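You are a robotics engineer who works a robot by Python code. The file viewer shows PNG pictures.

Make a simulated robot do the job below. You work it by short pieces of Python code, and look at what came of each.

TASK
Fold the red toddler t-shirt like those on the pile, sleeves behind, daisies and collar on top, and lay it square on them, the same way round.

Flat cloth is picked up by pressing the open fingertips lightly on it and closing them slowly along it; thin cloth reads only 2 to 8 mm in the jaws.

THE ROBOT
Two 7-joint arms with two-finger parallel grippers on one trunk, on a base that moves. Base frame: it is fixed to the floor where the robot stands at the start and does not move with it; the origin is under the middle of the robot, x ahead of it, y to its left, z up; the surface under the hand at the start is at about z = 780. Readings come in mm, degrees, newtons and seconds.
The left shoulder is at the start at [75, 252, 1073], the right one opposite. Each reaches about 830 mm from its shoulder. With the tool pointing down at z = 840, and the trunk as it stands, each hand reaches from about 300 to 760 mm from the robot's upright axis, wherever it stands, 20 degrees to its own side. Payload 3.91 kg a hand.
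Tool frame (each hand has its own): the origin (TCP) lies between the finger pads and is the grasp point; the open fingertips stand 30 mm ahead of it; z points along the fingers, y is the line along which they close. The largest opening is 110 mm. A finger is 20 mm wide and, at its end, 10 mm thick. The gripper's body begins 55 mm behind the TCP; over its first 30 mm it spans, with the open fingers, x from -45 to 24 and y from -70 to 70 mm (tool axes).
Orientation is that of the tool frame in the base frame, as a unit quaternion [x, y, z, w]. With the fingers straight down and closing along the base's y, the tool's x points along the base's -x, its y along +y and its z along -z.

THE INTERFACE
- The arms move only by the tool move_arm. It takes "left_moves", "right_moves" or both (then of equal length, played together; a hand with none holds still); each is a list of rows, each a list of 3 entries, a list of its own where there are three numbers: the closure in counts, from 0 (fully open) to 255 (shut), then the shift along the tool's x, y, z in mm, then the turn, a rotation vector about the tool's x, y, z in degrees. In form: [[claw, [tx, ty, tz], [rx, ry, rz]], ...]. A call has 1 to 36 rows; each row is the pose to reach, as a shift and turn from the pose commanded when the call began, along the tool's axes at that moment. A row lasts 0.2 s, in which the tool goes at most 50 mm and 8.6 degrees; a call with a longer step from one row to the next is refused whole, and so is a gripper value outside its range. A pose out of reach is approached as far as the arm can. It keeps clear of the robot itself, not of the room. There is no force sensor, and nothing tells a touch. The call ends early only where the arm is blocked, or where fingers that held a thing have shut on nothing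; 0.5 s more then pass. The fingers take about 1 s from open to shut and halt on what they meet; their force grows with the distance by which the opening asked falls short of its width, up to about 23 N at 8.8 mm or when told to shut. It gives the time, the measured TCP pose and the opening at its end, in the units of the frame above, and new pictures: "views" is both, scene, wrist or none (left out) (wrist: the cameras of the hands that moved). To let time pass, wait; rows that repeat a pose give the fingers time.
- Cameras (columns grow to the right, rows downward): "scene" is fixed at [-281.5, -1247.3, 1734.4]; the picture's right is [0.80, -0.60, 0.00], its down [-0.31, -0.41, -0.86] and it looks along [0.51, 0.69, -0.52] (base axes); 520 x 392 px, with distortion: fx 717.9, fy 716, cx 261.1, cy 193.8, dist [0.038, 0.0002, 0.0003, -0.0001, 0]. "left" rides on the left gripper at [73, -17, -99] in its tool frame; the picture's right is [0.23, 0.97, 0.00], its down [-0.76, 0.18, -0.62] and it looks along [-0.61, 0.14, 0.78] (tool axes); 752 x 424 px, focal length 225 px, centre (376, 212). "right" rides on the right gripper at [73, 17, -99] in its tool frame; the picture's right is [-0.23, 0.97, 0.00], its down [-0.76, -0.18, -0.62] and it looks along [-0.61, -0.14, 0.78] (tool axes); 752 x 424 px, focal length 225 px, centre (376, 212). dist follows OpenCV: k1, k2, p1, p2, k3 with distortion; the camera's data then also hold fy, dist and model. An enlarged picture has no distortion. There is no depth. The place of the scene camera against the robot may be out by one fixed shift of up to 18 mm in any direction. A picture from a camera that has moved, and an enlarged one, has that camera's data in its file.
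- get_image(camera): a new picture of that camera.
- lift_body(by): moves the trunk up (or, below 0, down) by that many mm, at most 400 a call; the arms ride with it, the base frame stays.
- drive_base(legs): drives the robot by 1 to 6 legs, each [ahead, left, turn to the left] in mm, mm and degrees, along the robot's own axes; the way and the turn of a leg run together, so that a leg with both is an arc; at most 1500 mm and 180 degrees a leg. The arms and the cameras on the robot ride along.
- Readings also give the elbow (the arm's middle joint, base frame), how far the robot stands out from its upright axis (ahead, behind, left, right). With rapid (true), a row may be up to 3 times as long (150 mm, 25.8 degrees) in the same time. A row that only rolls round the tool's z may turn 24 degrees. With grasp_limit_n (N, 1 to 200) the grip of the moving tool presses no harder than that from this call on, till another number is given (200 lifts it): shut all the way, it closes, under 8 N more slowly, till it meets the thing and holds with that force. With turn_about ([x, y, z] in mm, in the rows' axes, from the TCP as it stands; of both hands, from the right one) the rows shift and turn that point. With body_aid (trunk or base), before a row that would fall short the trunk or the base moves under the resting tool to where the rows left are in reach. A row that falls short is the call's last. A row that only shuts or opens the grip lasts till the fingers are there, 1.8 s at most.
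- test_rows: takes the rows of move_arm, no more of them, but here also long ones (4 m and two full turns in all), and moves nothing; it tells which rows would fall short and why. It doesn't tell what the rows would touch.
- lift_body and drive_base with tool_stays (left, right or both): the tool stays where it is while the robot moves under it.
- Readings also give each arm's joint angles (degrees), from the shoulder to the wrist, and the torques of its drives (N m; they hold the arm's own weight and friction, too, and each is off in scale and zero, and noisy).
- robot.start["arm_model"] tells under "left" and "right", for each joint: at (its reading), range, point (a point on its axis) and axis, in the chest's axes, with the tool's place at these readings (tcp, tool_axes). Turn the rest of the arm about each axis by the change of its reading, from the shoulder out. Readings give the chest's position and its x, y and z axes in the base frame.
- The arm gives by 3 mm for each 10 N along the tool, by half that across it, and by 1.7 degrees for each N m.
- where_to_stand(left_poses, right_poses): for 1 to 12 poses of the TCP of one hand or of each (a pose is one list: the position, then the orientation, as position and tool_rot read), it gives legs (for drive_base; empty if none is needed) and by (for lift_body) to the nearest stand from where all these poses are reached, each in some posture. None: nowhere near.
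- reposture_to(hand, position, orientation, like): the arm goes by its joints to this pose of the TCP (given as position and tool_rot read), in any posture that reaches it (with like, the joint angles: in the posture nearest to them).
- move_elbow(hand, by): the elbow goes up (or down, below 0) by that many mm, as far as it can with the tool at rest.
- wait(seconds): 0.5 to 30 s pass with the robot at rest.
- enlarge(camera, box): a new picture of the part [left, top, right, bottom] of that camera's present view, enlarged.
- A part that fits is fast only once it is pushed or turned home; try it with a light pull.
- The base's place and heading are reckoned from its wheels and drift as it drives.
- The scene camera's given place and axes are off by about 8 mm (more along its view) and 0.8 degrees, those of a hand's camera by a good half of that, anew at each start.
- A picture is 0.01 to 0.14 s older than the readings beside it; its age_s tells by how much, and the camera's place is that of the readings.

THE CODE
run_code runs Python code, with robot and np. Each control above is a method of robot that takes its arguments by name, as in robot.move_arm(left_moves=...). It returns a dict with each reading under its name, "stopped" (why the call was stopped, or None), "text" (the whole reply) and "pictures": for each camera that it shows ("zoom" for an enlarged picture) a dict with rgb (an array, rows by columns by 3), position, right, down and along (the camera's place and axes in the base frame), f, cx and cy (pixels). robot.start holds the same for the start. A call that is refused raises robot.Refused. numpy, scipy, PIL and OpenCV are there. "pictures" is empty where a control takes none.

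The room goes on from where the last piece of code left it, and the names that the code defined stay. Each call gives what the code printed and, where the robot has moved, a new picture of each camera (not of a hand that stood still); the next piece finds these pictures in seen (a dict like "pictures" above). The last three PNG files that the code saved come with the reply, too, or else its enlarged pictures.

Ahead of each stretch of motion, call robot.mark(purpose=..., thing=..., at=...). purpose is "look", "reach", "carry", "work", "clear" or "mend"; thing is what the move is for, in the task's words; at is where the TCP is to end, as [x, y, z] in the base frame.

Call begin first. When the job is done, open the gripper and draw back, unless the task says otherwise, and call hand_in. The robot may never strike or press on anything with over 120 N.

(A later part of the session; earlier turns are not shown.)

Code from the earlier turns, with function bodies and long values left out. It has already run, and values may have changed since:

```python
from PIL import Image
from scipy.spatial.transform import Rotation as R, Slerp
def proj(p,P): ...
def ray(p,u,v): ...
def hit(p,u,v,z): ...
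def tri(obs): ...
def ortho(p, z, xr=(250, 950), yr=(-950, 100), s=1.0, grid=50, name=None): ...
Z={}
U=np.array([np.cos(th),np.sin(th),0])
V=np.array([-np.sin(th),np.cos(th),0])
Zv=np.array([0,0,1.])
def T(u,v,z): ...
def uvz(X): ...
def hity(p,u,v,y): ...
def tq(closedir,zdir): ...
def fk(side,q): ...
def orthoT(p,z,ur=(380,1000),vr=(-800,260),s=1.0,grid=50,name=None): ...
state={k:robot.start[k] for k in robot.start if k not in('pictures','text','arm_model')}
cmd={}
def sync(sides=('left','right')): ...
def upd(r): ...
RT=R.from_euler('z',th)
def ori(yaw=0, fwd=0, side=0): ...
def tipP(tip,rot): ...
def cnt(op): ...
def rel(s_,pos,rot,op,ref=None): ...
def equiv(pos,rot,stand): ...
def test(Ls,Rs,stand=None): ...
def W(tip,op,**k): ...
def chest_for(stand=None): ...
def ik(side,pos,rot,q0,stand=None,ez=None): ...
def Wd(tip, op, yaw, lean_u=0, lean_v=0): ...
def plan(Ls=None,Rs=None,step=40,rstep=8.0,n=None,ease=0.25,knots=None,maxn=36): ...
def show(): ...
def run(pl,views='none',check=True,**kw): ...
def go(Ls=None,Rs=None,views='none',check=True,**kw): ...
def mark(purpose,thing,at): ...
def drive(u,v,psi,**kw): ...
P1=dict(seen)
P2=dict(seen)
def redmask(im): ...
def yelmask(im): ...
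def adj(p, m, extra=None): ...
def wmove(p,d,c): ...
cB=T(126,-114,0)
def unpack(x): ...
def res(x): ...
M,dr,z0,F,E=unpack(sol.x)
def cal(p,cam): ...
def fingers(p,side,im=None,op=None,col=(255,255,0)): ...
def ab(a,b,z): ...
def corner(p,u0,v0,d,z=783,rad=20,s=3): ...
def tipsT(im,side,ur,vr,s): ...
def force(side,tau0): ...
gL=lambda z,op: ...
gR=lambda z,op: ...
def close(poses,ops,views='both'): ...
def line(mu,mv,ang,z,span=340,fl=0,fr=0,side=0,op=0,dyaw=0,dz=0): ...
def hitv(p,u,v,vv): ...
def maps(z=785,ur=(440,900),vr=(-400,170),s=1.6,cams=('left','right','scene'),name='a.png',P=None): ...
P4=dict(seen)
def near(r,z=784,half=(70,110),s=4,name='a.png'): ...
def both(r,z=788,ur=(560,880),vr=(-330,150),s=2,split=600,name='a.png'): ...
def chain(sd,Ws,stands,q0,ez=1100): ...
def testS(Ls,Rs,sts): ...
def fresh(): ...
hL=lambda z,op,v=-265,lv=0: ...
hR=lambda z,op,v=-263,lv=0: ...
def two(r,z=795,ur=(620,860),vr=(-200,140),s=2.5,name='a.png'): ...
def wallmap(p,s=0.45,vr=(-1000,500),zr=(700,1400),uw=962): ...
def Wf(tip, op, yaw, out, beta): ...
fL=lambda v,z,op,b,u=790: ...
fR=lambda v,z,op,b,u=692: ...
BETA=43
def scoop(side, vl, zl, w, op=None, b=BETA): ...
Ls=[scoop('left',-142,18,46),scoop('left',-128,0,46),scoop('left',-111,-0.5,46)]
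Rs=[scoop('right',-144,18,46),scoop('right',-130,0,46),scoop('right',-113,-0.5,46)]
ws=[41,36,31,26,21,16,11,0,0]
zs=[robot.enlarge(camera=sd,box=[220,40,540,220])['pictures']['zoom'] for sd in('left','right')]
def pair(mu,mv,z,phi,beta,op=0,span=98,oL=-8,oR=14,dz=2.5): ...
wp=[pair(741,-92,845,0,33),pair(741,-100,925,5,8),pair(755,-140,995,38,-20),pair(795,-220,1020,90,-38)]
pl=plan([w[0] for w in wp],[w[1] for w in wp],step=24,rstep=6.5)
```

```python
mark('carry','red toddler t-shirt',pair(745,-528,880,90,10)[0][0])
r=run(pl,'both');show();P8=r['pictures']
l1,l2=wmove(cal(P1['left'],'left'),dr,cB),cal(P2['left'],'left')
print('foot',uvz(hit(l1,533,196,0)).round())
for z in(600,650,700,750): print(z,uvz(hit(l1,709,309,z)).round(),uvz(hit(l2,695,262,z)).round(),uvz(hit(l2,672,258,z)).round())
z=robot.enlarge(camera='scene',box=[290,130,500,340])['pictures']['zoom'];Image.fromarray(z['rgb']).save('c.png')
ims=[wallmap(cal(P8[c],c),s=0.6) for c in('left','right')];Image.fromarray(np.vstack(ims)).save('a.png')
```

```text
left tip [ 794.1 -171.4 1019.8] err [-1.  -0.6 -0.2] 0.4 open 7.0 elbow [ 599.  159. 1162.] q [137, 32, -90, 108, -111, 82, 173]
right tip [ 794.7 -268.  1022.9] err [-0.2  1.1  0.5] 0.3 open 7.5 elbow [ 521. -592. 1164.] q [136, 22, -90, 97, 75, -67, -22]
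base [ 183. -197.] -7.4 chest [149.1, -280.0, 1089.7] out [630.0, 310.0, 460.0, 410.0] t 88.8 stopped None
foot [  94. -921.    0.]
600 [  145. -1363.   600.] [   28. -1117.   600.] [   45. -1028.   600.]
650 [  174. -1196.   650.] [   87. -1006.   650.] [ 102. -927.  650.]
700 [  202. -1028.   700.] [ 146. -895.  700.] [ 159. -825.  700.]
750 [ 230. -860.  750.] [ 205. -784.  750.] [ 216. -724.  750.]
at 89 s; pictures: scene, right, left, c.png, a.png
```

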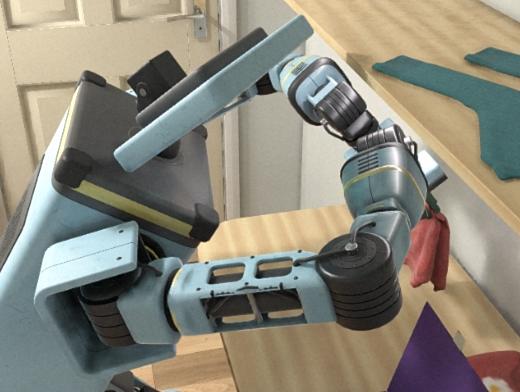

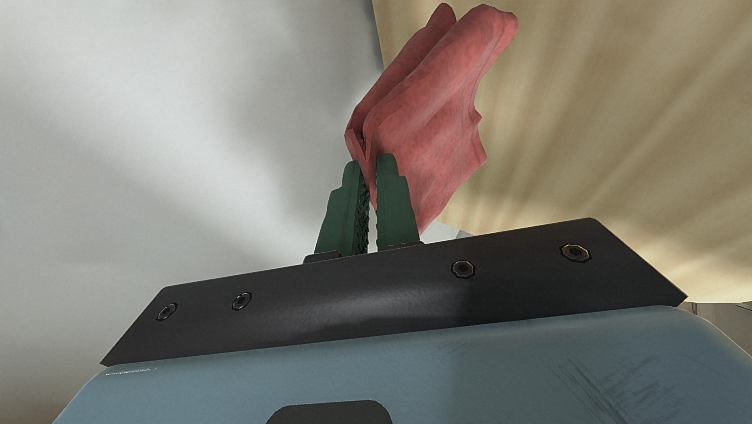

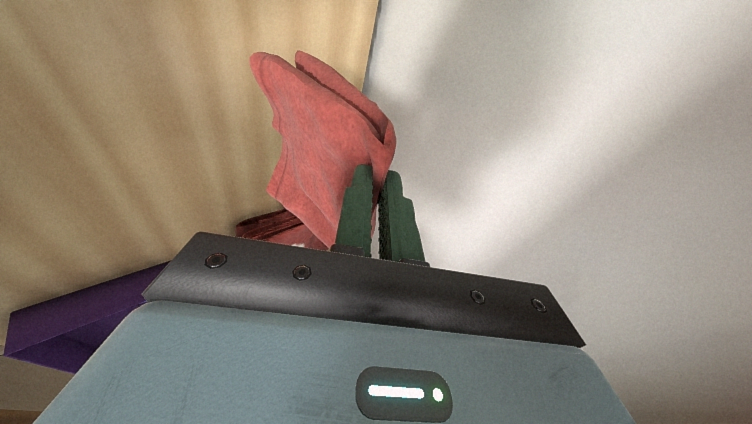

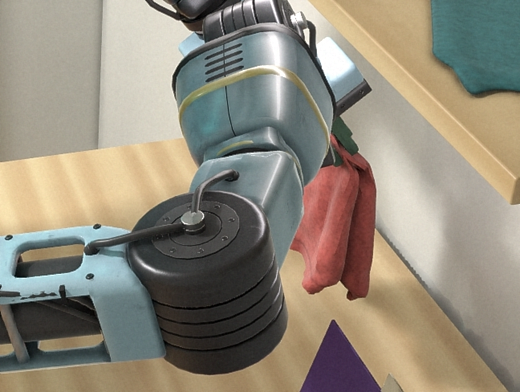

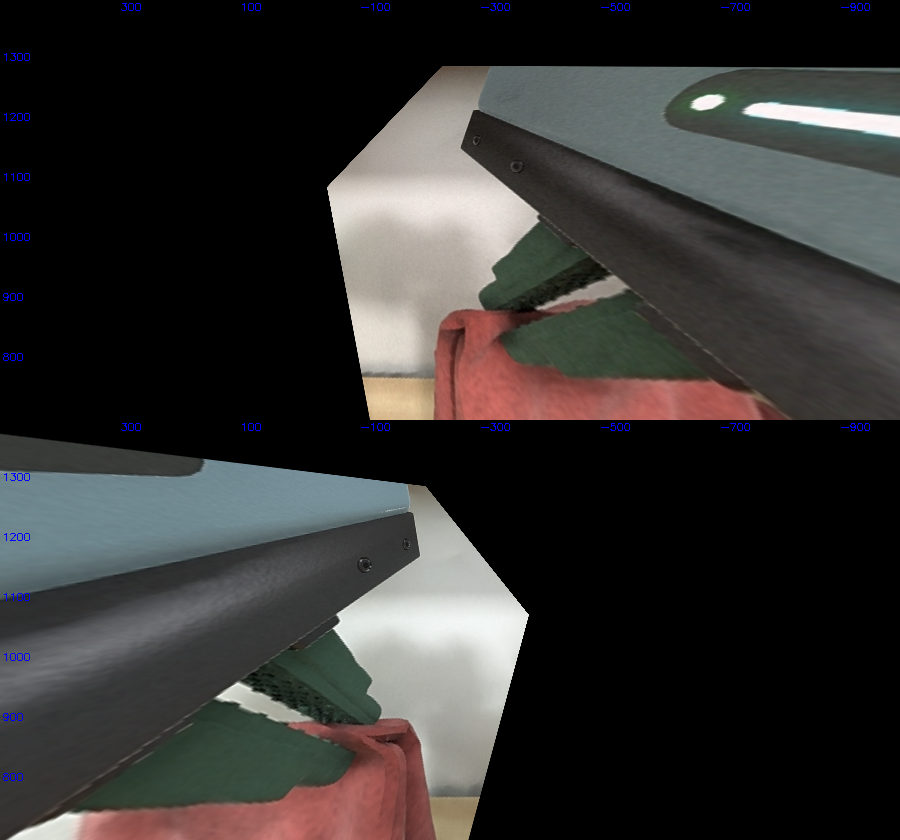

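```python
sz=cal(z,'scene');r8,l8=cal(P8['right'],'right'),cal(P8['left'],'left')
for nm,ob in[('chest R',[(sz,352,299),(r8,445,3)]),('hem R',[(sz,315,292),(r8,489,6)]),('hem mid',[(l8,272,127),(r8,481,121)])]:
    X,e=tri(ob);print(nm,uvz(X).round(),e)
print('shelf corner',[uvz(hit(sz,517,178,zz)).round() for zz in(1342,)],uvz(hit(sz,517,205,1320)).round())
LID=np.array([[632,-495,843],[679,-492,1019],[668,-677,1021],[625,-680,843]],float)
a_,b_=np.meshgrid(np.linspace(0,1,19),np.linspace(0,1,19));a_=a_.ravel()[:,None];b_=b_.ravel()[:,None]
LP=(LID[0]*(1-a_)+LID[1]*a_)*(1-b_)+(LID[3]*(1-a_)+LID[2]*a_)*b_
LP=np.vstack([LP,[[678,v_,1038] for v_ in(-572,-585,-598)]])
def segd(P,a,b,ra,rb):
    t=np.clip((P-a)@(b-a)/((b-a)@(b-a)),0,1);return (np.linalg.norm(P-(a+t[:,None]*(b-a)),axis=1)-(ra+t*(rb-ra))).min()
def clear(side,pos,rot,elbow,off=np.zeros(3)):
    P=(LP+off)@np.stack([U,V,Zv]);loc=rot.inv().apply(P-pos)
    def box(lo,hi): return np.linalg.norm(np.maximum(0,np.maximum(np.array(lo)-loc,loc-np.array(hi))),axis=1).min()
    cy=-17 if side=='left' else 17
    w=pos-190*rot.apply([0,0,1]);d=(elbow-w)/np.linalg.norm(elbow-w)
    return dict(grip=round(min(box([-45,-70,-125],[24,70,-55]),box([-10,-45,-55],[10,45,30]),box([24,cy-20,-135],[100,cy+20,-85]))),wrist=round(segd(P,pos-110*rot.apply([0,0,1]),w,45,62)),fore=round(segd(P,w+60*d,elbow,60,68)),shelf=round(1315-max(w[2]+55,elbow[2]+68)))
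s5=(200,-500,0)
seq=[pair(860,-528,1045,90,-38),pair(885,-528,1025,90,-30),pair(835,-528,975,90,-12),pair(785,-528,925,90,5),pair(745,-528,885,90,15),pair(728,-528,865,90,18)]
for ez in(1100,1160,1210):
  for i,sd in enumerate(('left','right')):
    q=np.array(state[sd+'_joint angles'])
    for w in seq:
        q,e,pts=ik(sd,w[i][0],w[i][1],q,s5,ez=ez)
        if sd=='right' or ez==1160: print(ez,sd,uvz(w[i][0]+30*w[i][1].apply([0,0,1])).round(),q.round().astype(int).tolist(),round(e),'el',uvz(pts[3]).round(),'wr',uvz(pts[5]).round(),clear(sd,w[i][0],w[i][1],pts[3]))
```

```text
chest R [ 810. -309.  874.] [array([ 4.4, -1.2]), array([5.9, 0.6])]
hem R [ 771. -307.  888.] [array([ 6.5, -0.4]), array([9., 3.])]
hem mid [ 776. -213.  873.] [array([-0.9,  0. ]), array([-0.9,  0. ])]
shelf corner [array([ 611., -760., 1342.])] [ 619. -755. 1320.]
1100 right [ 860. -577. 1048.] [123, 27, -69, 93, 66, -82, -32] 0 el [ 585. -878. 1100.] wr [ 729. -630. 1216.] {'grip': 79, 'wrist': 108, 'fore': 94, 'shelf': 44}
1100 right [ 885. -577. 1028.] [123, 23, -69, 79, 72, -83, -39] 0 el [ 595. -852. 1100.] wr [ 778. -630. 1212.] {'grip': 104, 'wrist': 131, 'fore': 86, 'shelf': 48}
1100 right [ 835. -577.  978.] [123, 23, -74, 77, 87, -88, -37] 0 el [ 595. -852. 1100.] wr [ 791. -630. 1186.] {'grip': 71, 'wrist': 103, 'fore': 77, 'shelf': 74}
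1100 right [ 785. -577.  928.] [124, 23, -84, 76, 104, -89, -36] 0 el [ 594. -853. 1100.] wr [ 804. -630. 1140.] {'grip': 46, 'wrist': 77, 'fore': 59, 'shelf': 120}
1100 right [ 745. -577.  888.] [125, 24, -94, 78, 115, -86, -36] 0 el [ 593. -858. 1100.] wr [ 800. -630. 1094.] {'grip': 31, 'wrist': 60, 'fore': 38, 'shelf': 147}
1100 right [ 728. -577.  868.] [126, 25, -99, 80, 118, -83, -36] 0 el [ 591. -861. 1100.] wr [ 794. -630. 1071.] {'grip': 25, 'wrist': 55, 'fore': 26, 'shelf': 147}
1160 left [ 860. -479. 1045.] [135, 17, -86, 86, -110, 78, 158] 0 el [ 596. -174. 1160.] wr [ 726. -448. 1217.] {'grip': 89, 'wrist': 124, 'fore': 151, 'shelf': 43}
1160 left [ 885. -479. 1025.] [135, 13, -88, 72, -100, 77, 149] 0 el [ 600. -200. 1160.] wr [ 776. -448. 1214.] {'grip': 111, 'wrist': 144, 'fore': 155, 'shelf': 46}
1160 left [ 835. -479.  975.] [136, 12, -94, 69, -82, 81, 147] 0 el [ 601. -206. 1160.] wr [ 790. -448. 1188.] {'grip': 74, 'wrist': 115, 'fore': 141, 'shelf': 72}
1160 left [ 785. -479.  925.] [137, 10, -105, 67, -62, 81, 144] 0 el [ 602. -216. 1160.] wr [ 804. -448. 1142.] {'grip': 44, 'wrist': 85, 'fore': 117, 'shelf': 87}
1160 left [ 745. -479.  885.] [137, 9, -115, 69, -49, 78, 141] 0 el [ 602. -221. 1160.] wr [ 801. -448. 1095.] {'grip': 28, 'wrist': 62, 'fore': 90, 'shelf': 87}
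1160 left [ 728. -479.  865.] [138, 8, -120, 71, -45, 76, 140] 0 el [ 603. -224. 1160.] wr [ 795. -448. 1072.] {'grip': 22, 'wrist': 55, 'fore': 77, 'shelf': 87}
1160 right [ 860. -577. 1048.] [136, 30, -88, 93, 76, -69, -28] 0 el [ 570. -889. 1160.] wr [ 729. -630. 1216.] {'grip': 79, 'wrist': 108, 'fore': 119, 'shelf': 44}
1160 right [ 885. -577. 1028.] [136, 25, -90, 79, 86, -70, -37] 0 el [ 581. -862. 1160.] wr [ 778. -630. 1212.] {'grip': 104, 'wrist': 131, 'fore': 116, 'shelf': 48}
1160 right [ 835. -577.  978.] [136, 24, -96, 77, 103, -75, -38] 0 el [ 583. -857. 1160.] wr [ 791. -630. 1186.] {'grip': 71, 'wrist': 103, 'fore': 103, 'shelf': 74}
1160 right [ 785. -577.  928.] [137, 22, -106, 76, 120, -77, -41] 0 el [ 586. -848. 1160.] wr [ 804. -630. 1140.] {'grip': 46, 'wrist': 77, 'fore': 80, 'shelf': 87}
1160 right [ 745. -577.  888.] [138, 21, -115, 78, 131, -75, -43] 0 el [ 588. -844. 1160.] wr [ 800. -630. 1094.] {'grip': 31, 'wrist': 60, 'fore': 54, 'shelf': 87}
1160 right [ 728. -577.  868.] [138, 21, -120, 80, 135, -73, -44] 0 el [ 588. -842. 1160.] wr [ 794. -630. 1071.] {'grip': 25, 'wrist': 55, 'fore': 39, 'shelf': 87}
1210 right [ 860. -577. 1048.] [148, 29, -104, 93, 85, -59, -26] 0 el [ 554. -884. 1210.] wr [ 729. -630. 1216.] {'grip': 79, 'wrist': 108, 'fore': 134, 'shelf': 37}
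1210 right [ 885. -577. 1028.] [147, 23, -108, 79, 99, -59, -37] 0 el [ 566. -855. 1210.] wr [ 778. -630. 1212.] {'grip': 104, 'wrist': 131, 'fore': 135, 'shelf': 37}
1210 right [ 835. -577.  978.] [147, 21, -114, 77, 117, -65, -42] 0 el [ 570. -845. 1210.] wr [ 791. -630. 1186.] {'grip': 71, 'wrist': 103, 'fore': 120, 'shelf': 37}
1210 right [ 785. -577.  928.] [148, 17, -125, 76, 137, -68, -49] 0 el [ 575. -826. 1210.] wr [ 804. -630. 1140.] {'grip': 46, 'wrist': 77, 'fore': 94, 'shelf': 37}
1210 right [ 745. -577.  888.] [148, 14, -134, 78, 149, -67, -53] 0 el [ 579. -811. 1210.] wr [ 800. -630. 1094.] {'grip': 31, 'wrist': 60, 'fore': 65, 'shelf': 37}
1210 right [ 728. -577.  868.] [148, 13, -138, 80, 154, -65, -56] 0 el [ 580. -804. 1210.] wr [ 794. -630. 1071.] {'grip': 25, 'wrist': 55, 'fore': 49, 'shelf': 37}
at 89 s; pictures: none, as the robot has not moved
```

```python
sync()
w=pair(862,-528,1038,90,-38)
a,b=[(*equiv(x[0],x[1],s5),0) for x in w];print(uvz(a[0]),uvz(b[0]))
go([a],[b],step=20,rstep=3)
r=drive(*s5);show()
for sd in('left','right'): print(sd,clear(sd,*cmd[sd],np.array(state[sd+'_elbow'])))
P9=fresh()['pictures']
a,b=[tipsT(orthoT(cal(P9[sd],sd),837,(600,960),(-700,-360),2,grid=20),sd,(600,960),(-700,-360),2) for sd in('left','right')]
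Image.fromarray(np.hstack([a,b])).save('a.png')
z9=robot.enlarge(camera='scene',box=[380,250,520,392])['pictures']['zoom'];Image.fromarray(z9['rgb']).save('c.png')
```

```text
[ 825.05031031 -255.3238634  1061.41025661] [ 811.32165478 -363.89277576 1063.43810399]
left tip [ 858.9 -487.4 1037.9] err [0. 0. 0.] 0.0 open 7.0 elbow [ 595. -180. 1163.] q [136, 18, -88, 86, -109, 76, 159]
right tip [ 859.  -585.3 1040.8] err [0. 0. 0.] 0.0 open 7.5 elbow [ 563. -895. 1164.] q [137, 30, -90, 93, 76, -67, -27]
base [ 202. -504.] -0.7 chest [48.0, -561.1, 1090.5] out [670.0, 310.0, 390.0, 460.0] t 94.6 stopped None
left {'grip': 84, 'wrist': 117, 'fore': 144, 'shelf': 50}
right {'grip': 74, 'wrist': 102, 'fore': 117, 'shelf': 51}
at 95 s; pictures: scene, right, left, a.png, c.png
```

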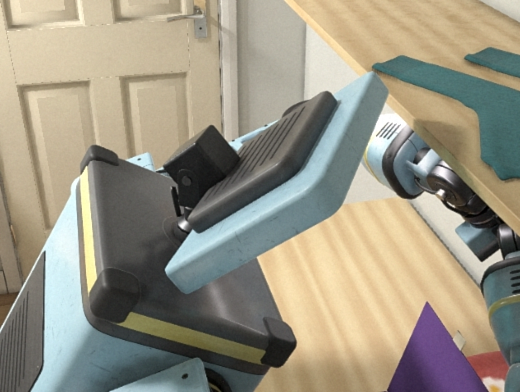

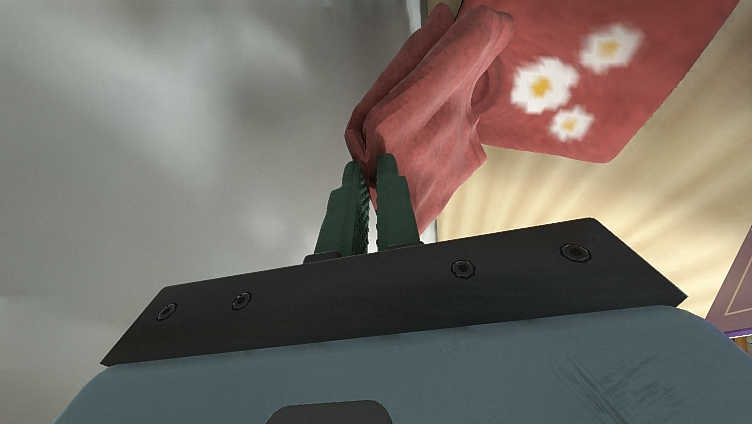

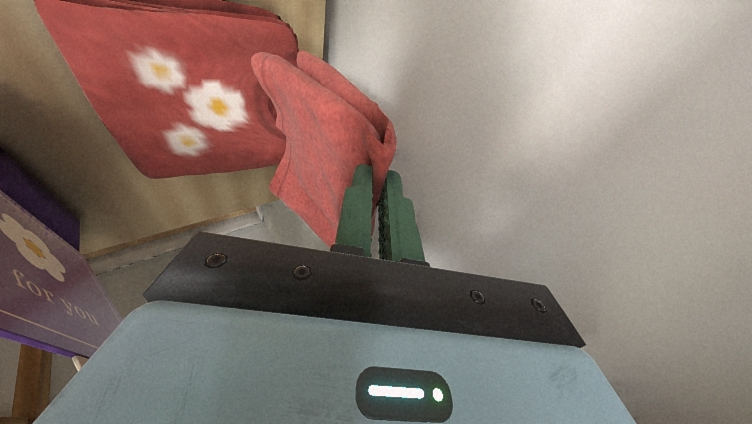

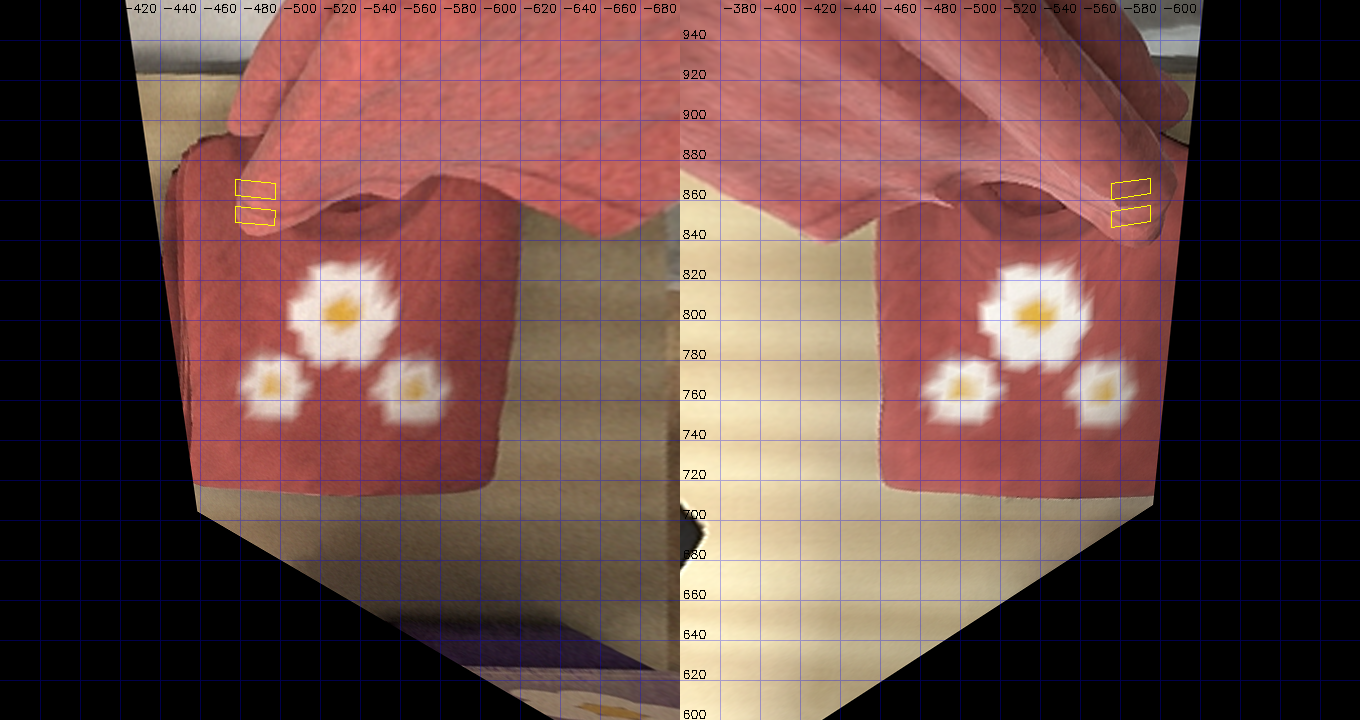

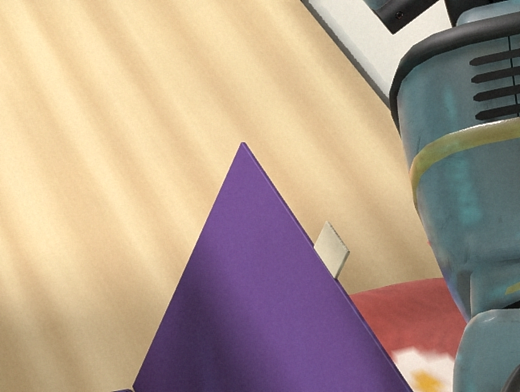

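```python
sync()
wp=[pair(893,-531,1028,88,-32),pair(893,-531,1004,88,-26),pair(850,-530,972,88,-13),pair(795,-529,925,88,3)]
pl=plan([w[0] for w in wp],[w[1] for w in wp],step=18,rstep=4)
r=run(pl,'both');show()
for sd in('left','right'): print(sd,clear(sd,*cmd[sd],np.array(state[sd+'_elbow'])))
def pm(P,z=850,name='a.png',ur=(640,960),vr=(-680,-380),s=2.2):
    a,b=[tipsT(orthoT(cal(P[sd],sd),z,ur,vr,s,grid=20),sd,ur,vr,s) for sd in('left','right')]
    Image.fromarray(np.hstack([a,b])).save(name)
pm(r['pictures'],845)
```

```text
left tip [ 797.4 -481.2  924.5] err [ 0.7 -1.1 -0.5] 0.1 open 6.8 elbow [ 610. -218. 1102.] q [124, 11, -84, 65, -83, 93, 144]
right tip [ 793.7 -578.4  927.5] err [ 0.4 -0.4  0. ] 0.1 open 7.1 elbow [ 589. -853. 1109.] q [126, 22, -87, 74, 104, -86, -36]
base [ 202. -503.] -0.7 chest [48.2, -560.6, 1090.0] out [660.0, 310.0, 360.0, 420.0] t 98.9 stopped None
left {'grip': 52, 'wrist': 92, 'fore': 111, 'shelf': 117}
right {'grip': 50, 'wrist': 80, 'fore': 62, 'shelf': 119}
at 99 s; pictures: scene, right, left, a.png
```

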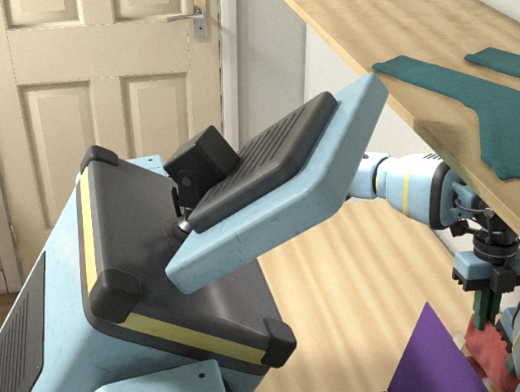

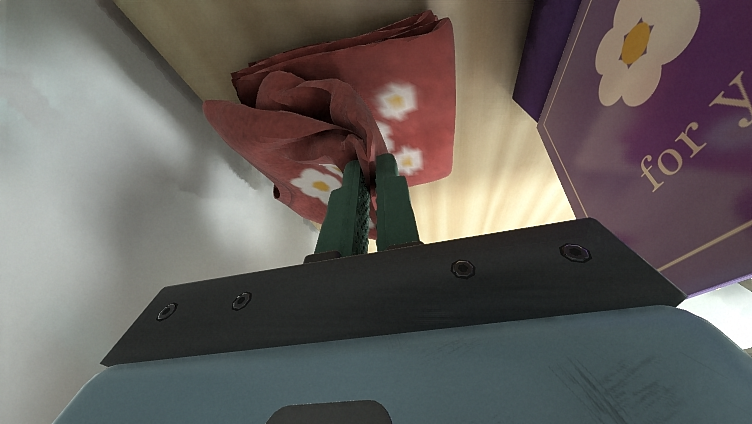

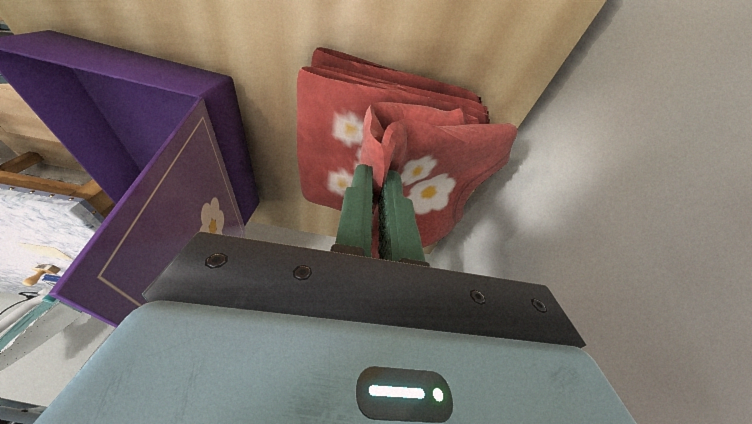

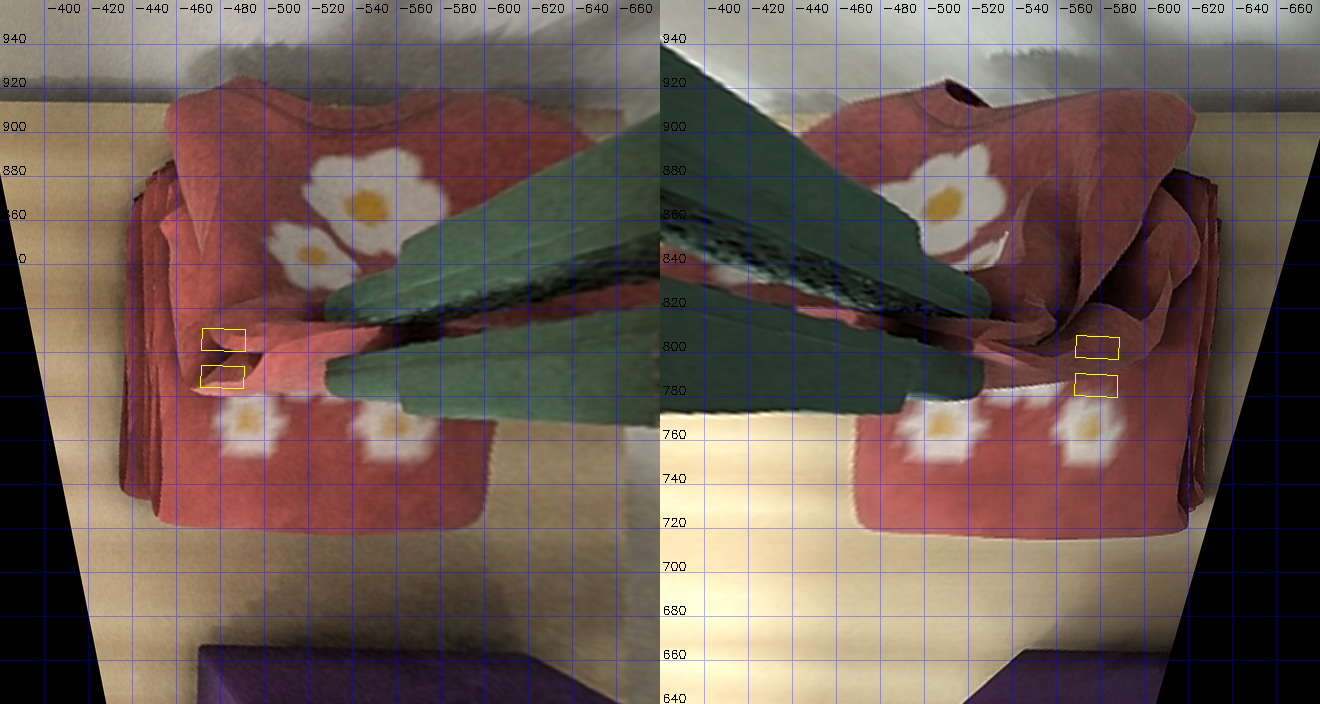

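```python
P10=dict(seen)
a=robot.enlarge(camera='left',box=[350,70,560,270])['pictures']['zoom'];b=robot.enlarge(camera='right',box=[180,40,420,250])['pictures']['zoom']
Image.fromarray(np.vstack([a['rgb'],b['rgb']])).save('a.png')
c=robot.enlarge(camera='scene',box=[430,300,520,392])['pictures']['zoom'];Image.fromarray(c['rgb']).save('c.png')
l,rr=cal(P10['left'],'left'),cal(P10['right'],'right')
X,e=tri([(l,429,192),(rr,320,186)]);print(uvz(X).round(),e)
```

```text
[ 857. -528.  868.] [array([-0.4, -0.2]), array([-0.4,  0.2])]
at 99 s; pictures: a.png, c.png
```

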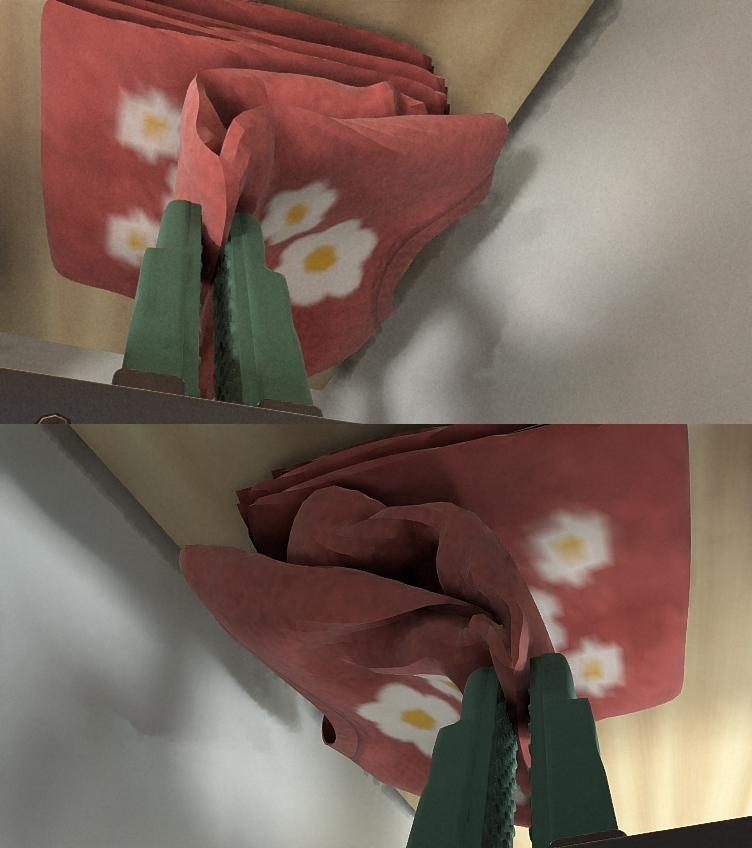

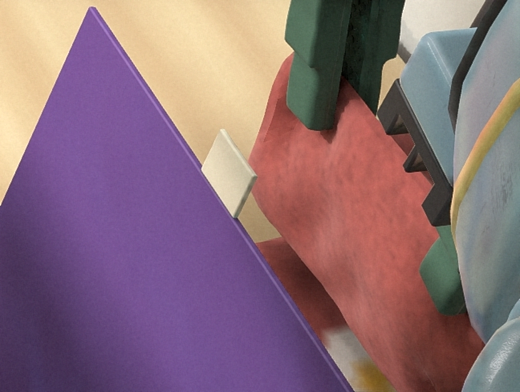

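```python
mark('mend','red toddler t-shirt',pair(912,-531,1050,88,-42)[0][0])
wp=[pair(850,-530,990,88,-20),pair(912,-531,1052,88,-42)]
r=go([w[0] for w in wp],[w[1] for w in wp],step=22,rstep=5,views='both');show()
for sd in('left','right'): print(sd,clear(sd,*cmd[sd],np.array(state[sd+'_elbow'])))
a=robot.enlarge(camera='left',box=[180,0,460,220])['pictures']['zoom'];b=robot.enlarge(camera='right',box=[320,0,600,220])['pictures']['zoom']
Image.fromarray(np.vstack([a['rgb'],b['rgb']])).save('a.png');Z['l11'],Z['r11']=a,b
```

```text
left tip [ 914.  -483.  1051.9] err [ 0.4 -0.9 -0.1] 0.3 open 6.6 elbow [ 599. -197. 1156.] q [134, 15, -86, 74, -111, 71, 149]
right tip [ 910.3 -580.5 1054.3] err [ 0.1 -0.7 -0.1] 0.3 open 7.0 elbow [ 576. -867. 1161.] q [136, 25, -89, 81, 74, -65, -32]
base [ 202. -503.] -0.7 chest [48.0, -560.7, 1091.5] out [720.0, 310.0, 380.0, 430.0] t 101.4 stopped None
left {'grip': 126, 'wrist': 155, 'fore': 154, 'shelf': 46}
right {'grip': 113, 'wrist': 137, 'fore': 116, 'shelf': 47}
at 102 s; pictures: scene, right, left, a.png
```

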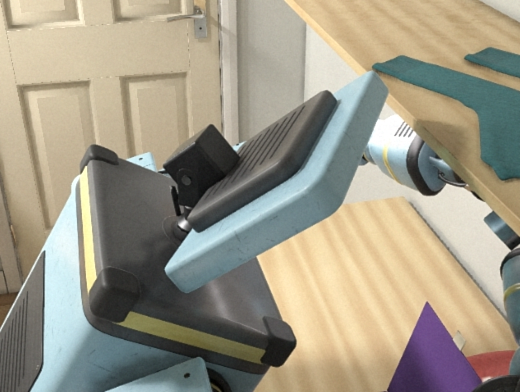

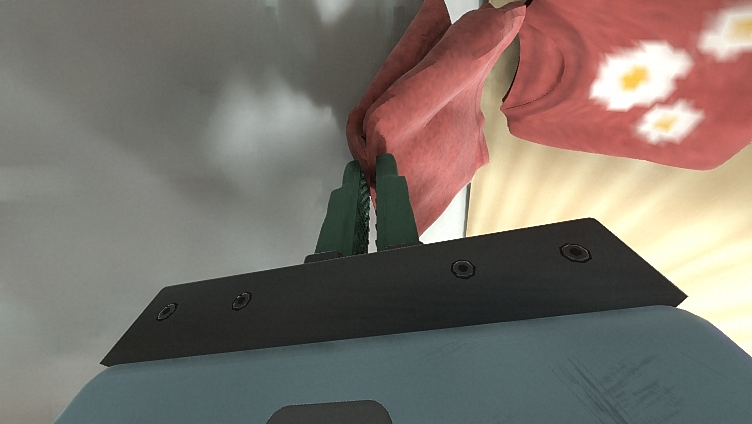

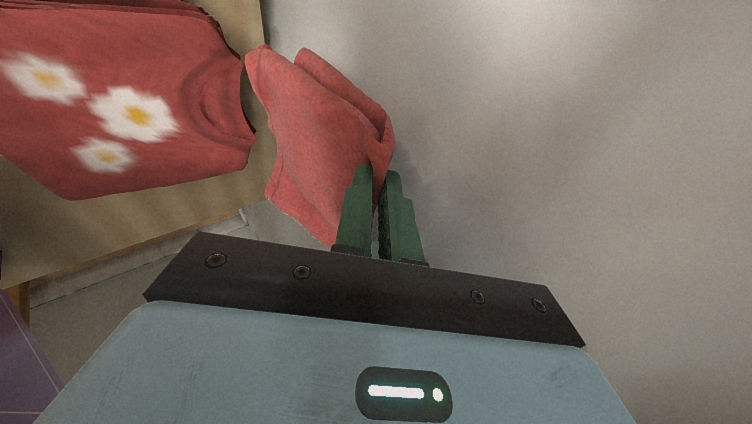

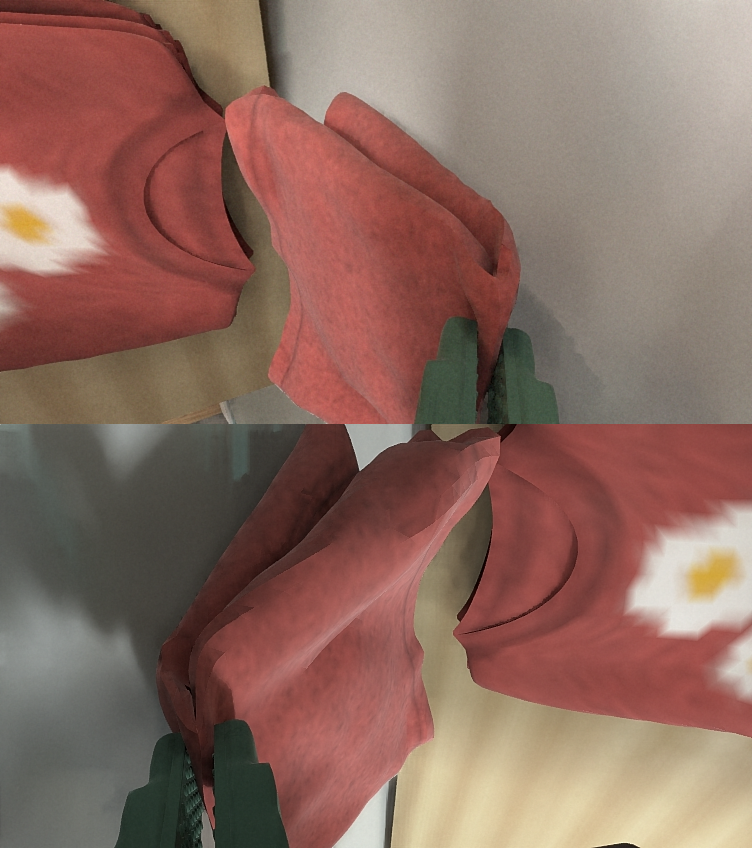

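```python
mark('mend','red toddler t-shirt',pair(726,-531,860,88,18)[0][0])
wp=[pair(913,-531,1015,88,-40),pair(906,-531,992,88,-34),pair(862,-531,974,88,-22),pair(812,-531,944,88,-6),pair(772,-531,908,88,7)]
r=go([w[0] for w in wp],[w[1] for w in wp],step=16,rstep=4,views='both');show()
for sd in('left','right'): print(sd,clear(sd,*cmd[sd],np.array(state[sd+'_elbow'])))
pm(r['pictures'],853,name='b.png')
a=robot.enlarge(camera='left',box=[350,70,600,270])['pictures']['zoom'];b=robot.enlarge(camera='right',box=[150,40,420,250])['pictures']['zoom']
Image.fromarray(np.vstack([a['rgb'],b['rgb']])).save('a.png')
```

```text
left tip [ 774.5 -482.5  908.2] err [ 0.8 -0.3  0.2] 0.3 open 6.6 elbow [ 610. -213. 1092.] q [123, 12, -84, 68, -81, 93, 146]
right tip [ 770.6 -580.4  910.5] err [ 0.3 -0.5  0. ] 0.3 open 6.6 elbow [ 587. -862. 1101.] q [125, 24, -88, 78, 106, -86, -34]
base [ 202. -503.] -0.7 chest [48.0, -560.7, 1090.7] out [650.0, 310.0, 360.0, 430.0] t 105.6 stopped None
left {'grip': 37, 'wrist': 74, 'fore': 96, 'shelf': 136}
right {'grip': 36, 'wrist': 64, 'fore': 51, 'shelf': 138}
at 106 s; pictures: scene, right, left, b.png, a.png
```

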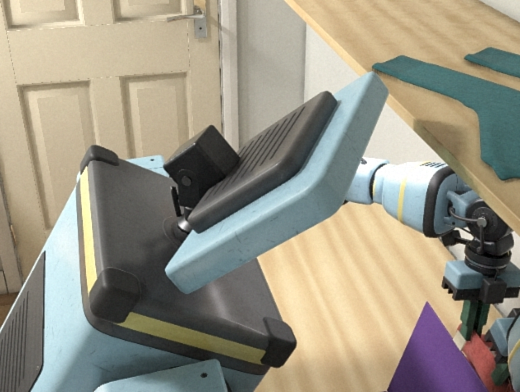

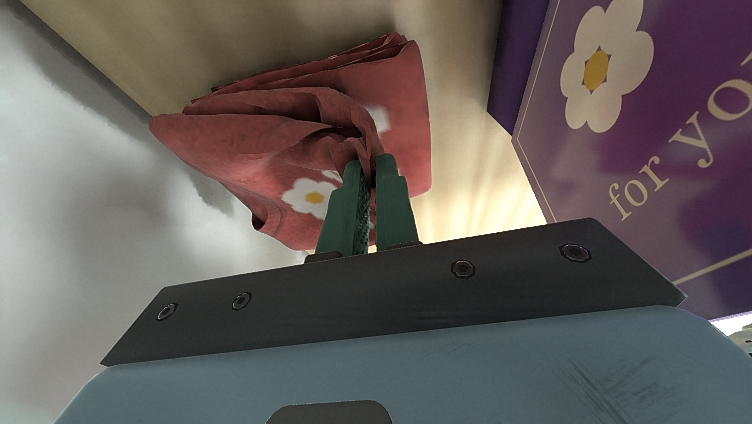

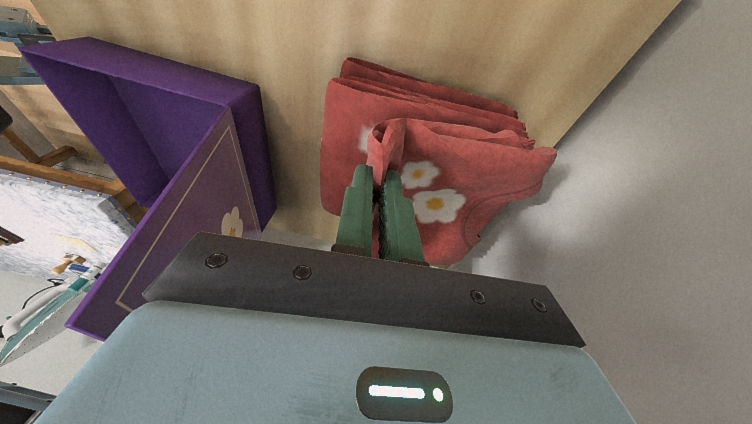

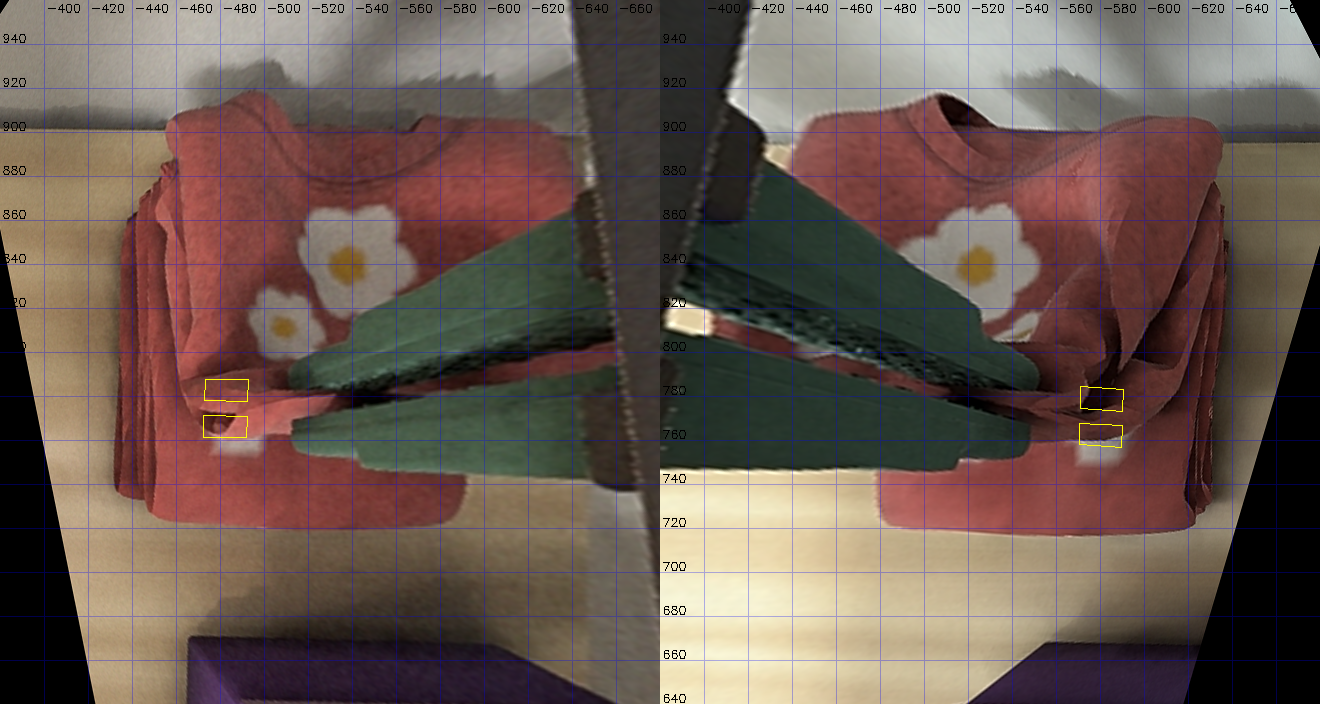

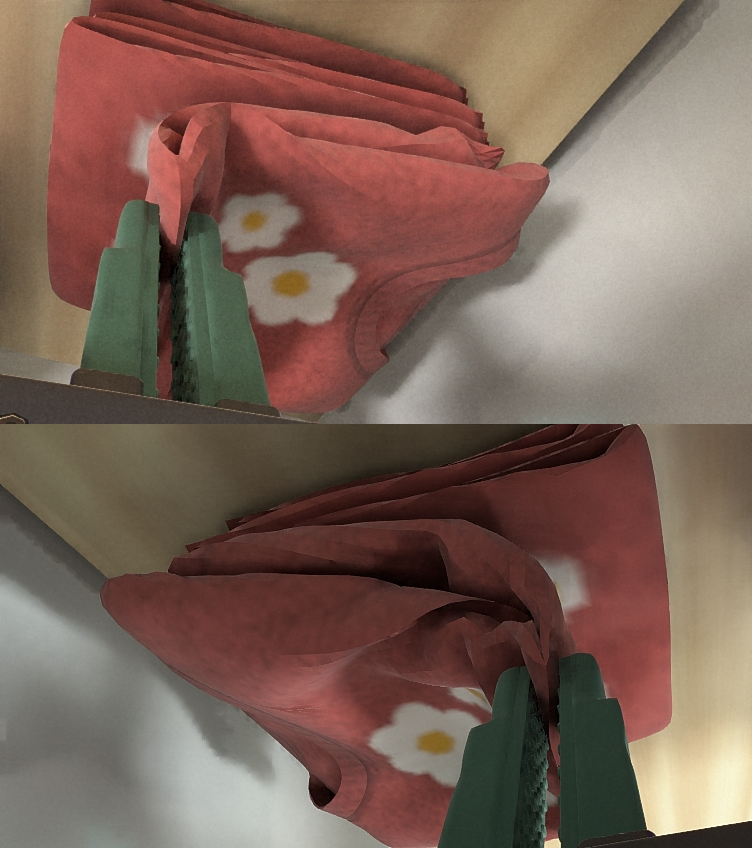

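```python
wp=[pair(745,-528,886,88,15),pair(722,-526,864,88,22)]
for w in wp:
    print([clear(sd,w[i][0],w[i][1],np.array(state[sd+'_elbow'])-[0,0,25]) for i,sd in enumerate(('left','right'))])
r=go([w[0] for w in wp],[w[1] for w in wp],step=12,rstep=3,views='both');show()
for sd in('left','right'): print(sd,clear(sd,*cmd[sd],np.array(state[sd+'_elbow'])))
pm(r['pictures'],853,name='b.png')
a=robot.enlarge(camera='left',box=[340,90,660,290])['pictures']['zoom'];b=robot.enlarge(camera='right',box=[90,80,420,280])['pictures']['zoom']
Image.fromarray(np.vstack([a['rgb'],b['rgb']])).save('a.png');Z['l12'],Z['r12']=a,b
```

```text
[{'grip': 29, 'wrist': 64, 'fore': 83, 'shelf': 164}, {'grip': 30, 'wrist': 57, 'fore': 31, 'shelf': 165}]
[{'grip': 24, 'wrist': 61, 'fore': 74, 'shelf': 180}, {'grip': 24, 'wrist': 57, 'fore': 19, 'shelf': 171}]
left tip [ 724.7 -478.1  863.9] err [ 1.  -1.  -0.1] 0.2 open 6.6 elbow [ 609. -213. 1057.] q [116, 12, -85, 67, -73, 98, 147]
right tip [ 720.8 -575.5  867.1] err [ 0.4 -0.6  0.6] 0.3 open 6.6 elbow [ 589. -858. 1070.] q [119, 23, -89, 77, 114, -90, -33]
base [ 202. -503.] -0.7 chest [48.0, -560.5, 1091.8] out [670.0, 310.0, 360.0, 430.0] t 108.3 stopped None
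left {'grip': 24, 'wrist': 61, 'fore': 74, 'shelf': 190}
right {'grip': 24, 'wrist': 57, 'fore': 17, 'shelf': 177}
at 108 s; pictures: scene, right, left, b.png, a.png
```

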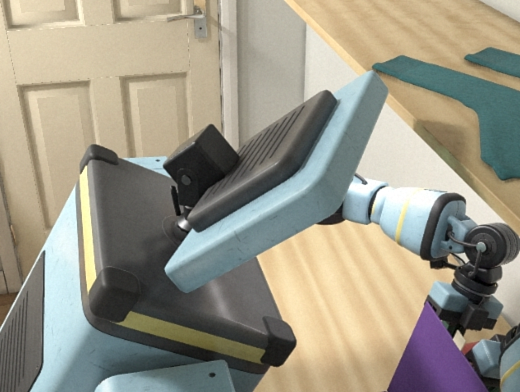

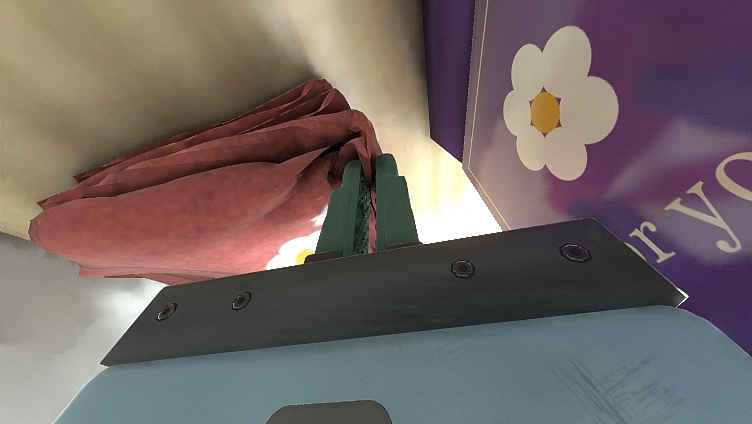

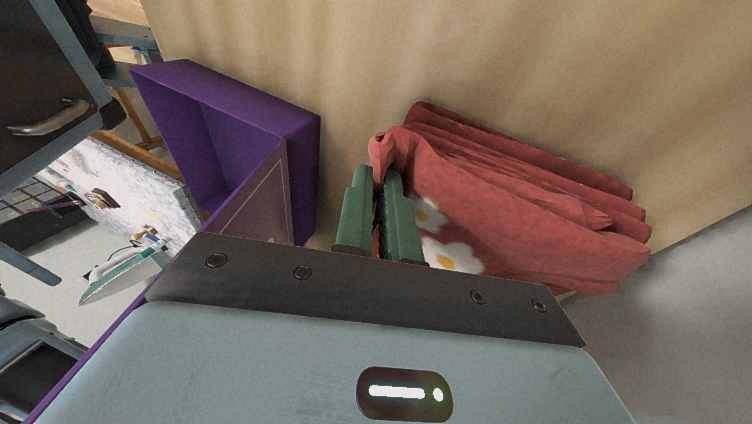

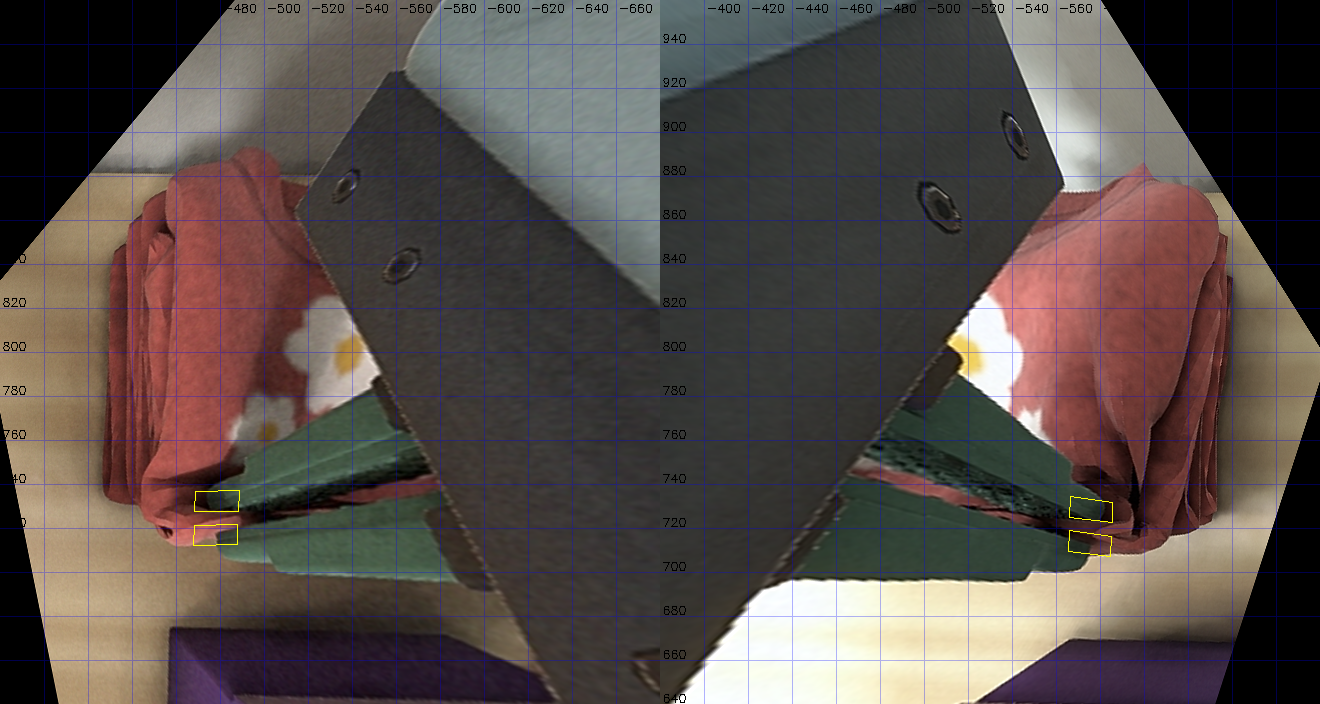

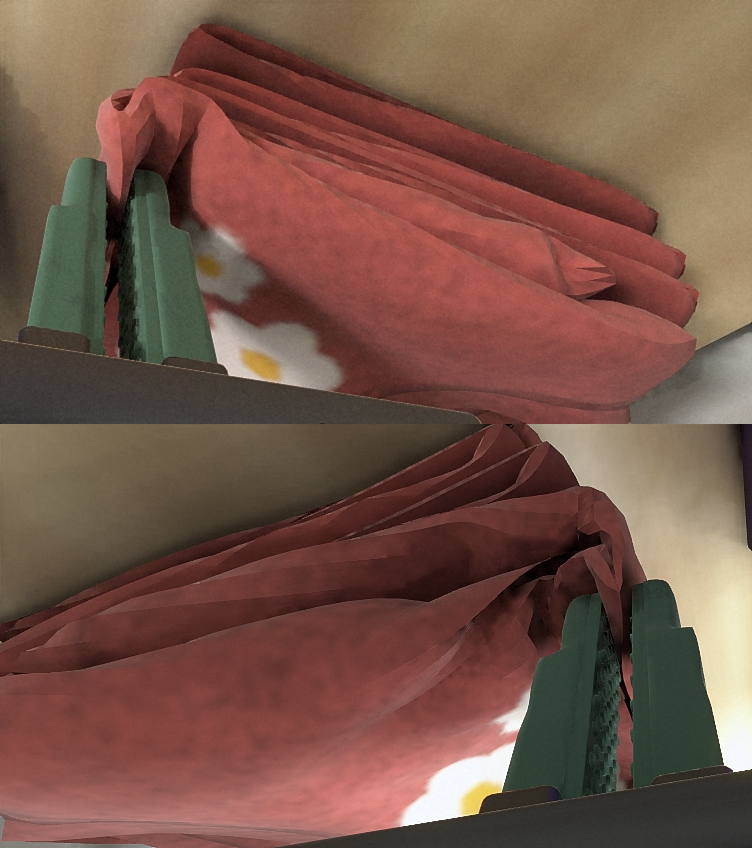

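```python
mark('clear','red toddler t-shirt',pair(726,-526,874,88,22)[0][0])
wp=[pair(723,-526,867,88,22,op=24),pair(725,-526,874,88,22,op=48)]
r=go([w[0] for w in wp],[w[1] for w in wp],knots=[2,2],n=4,ease=0,views='both');show()
a=robot.enlarge(camera='left',box=[300,70,660,290])['pictures']['zoom'];b=robot.enlarge(camera='right',box=[90,60,460,280])['pictures']['zoom']
Image.fromarray(np.vstack([a['rgb'],b['rgb']])).save('a.png');pm(r['pictures'],853,name='b.png')
```

```text
left tip [ 727.5 -477.9  874.4] err [ 0.7 -0.8  0.5] 0.3 open 47.6 elbow [ 610. -215. 1063.] q [117, 11, -84, 66, -73, 99, 147]
right tip [ 723.3 -575.1  876.9] err [ 0.1 -0.3  0.3] 0.3 open 47.6 elbow [ 590. -857. 1073.] q [120, 23, -89, 76, 114, -91, -33]
base [ 202. -503.] -0.7 chest [47.9, -560.5, 1091.8] out [670.0, 310.0, 360.0, 420.0] t 109.5 stopped None
at 110 s; pictures: scene, right, left, a.png, b.png
```

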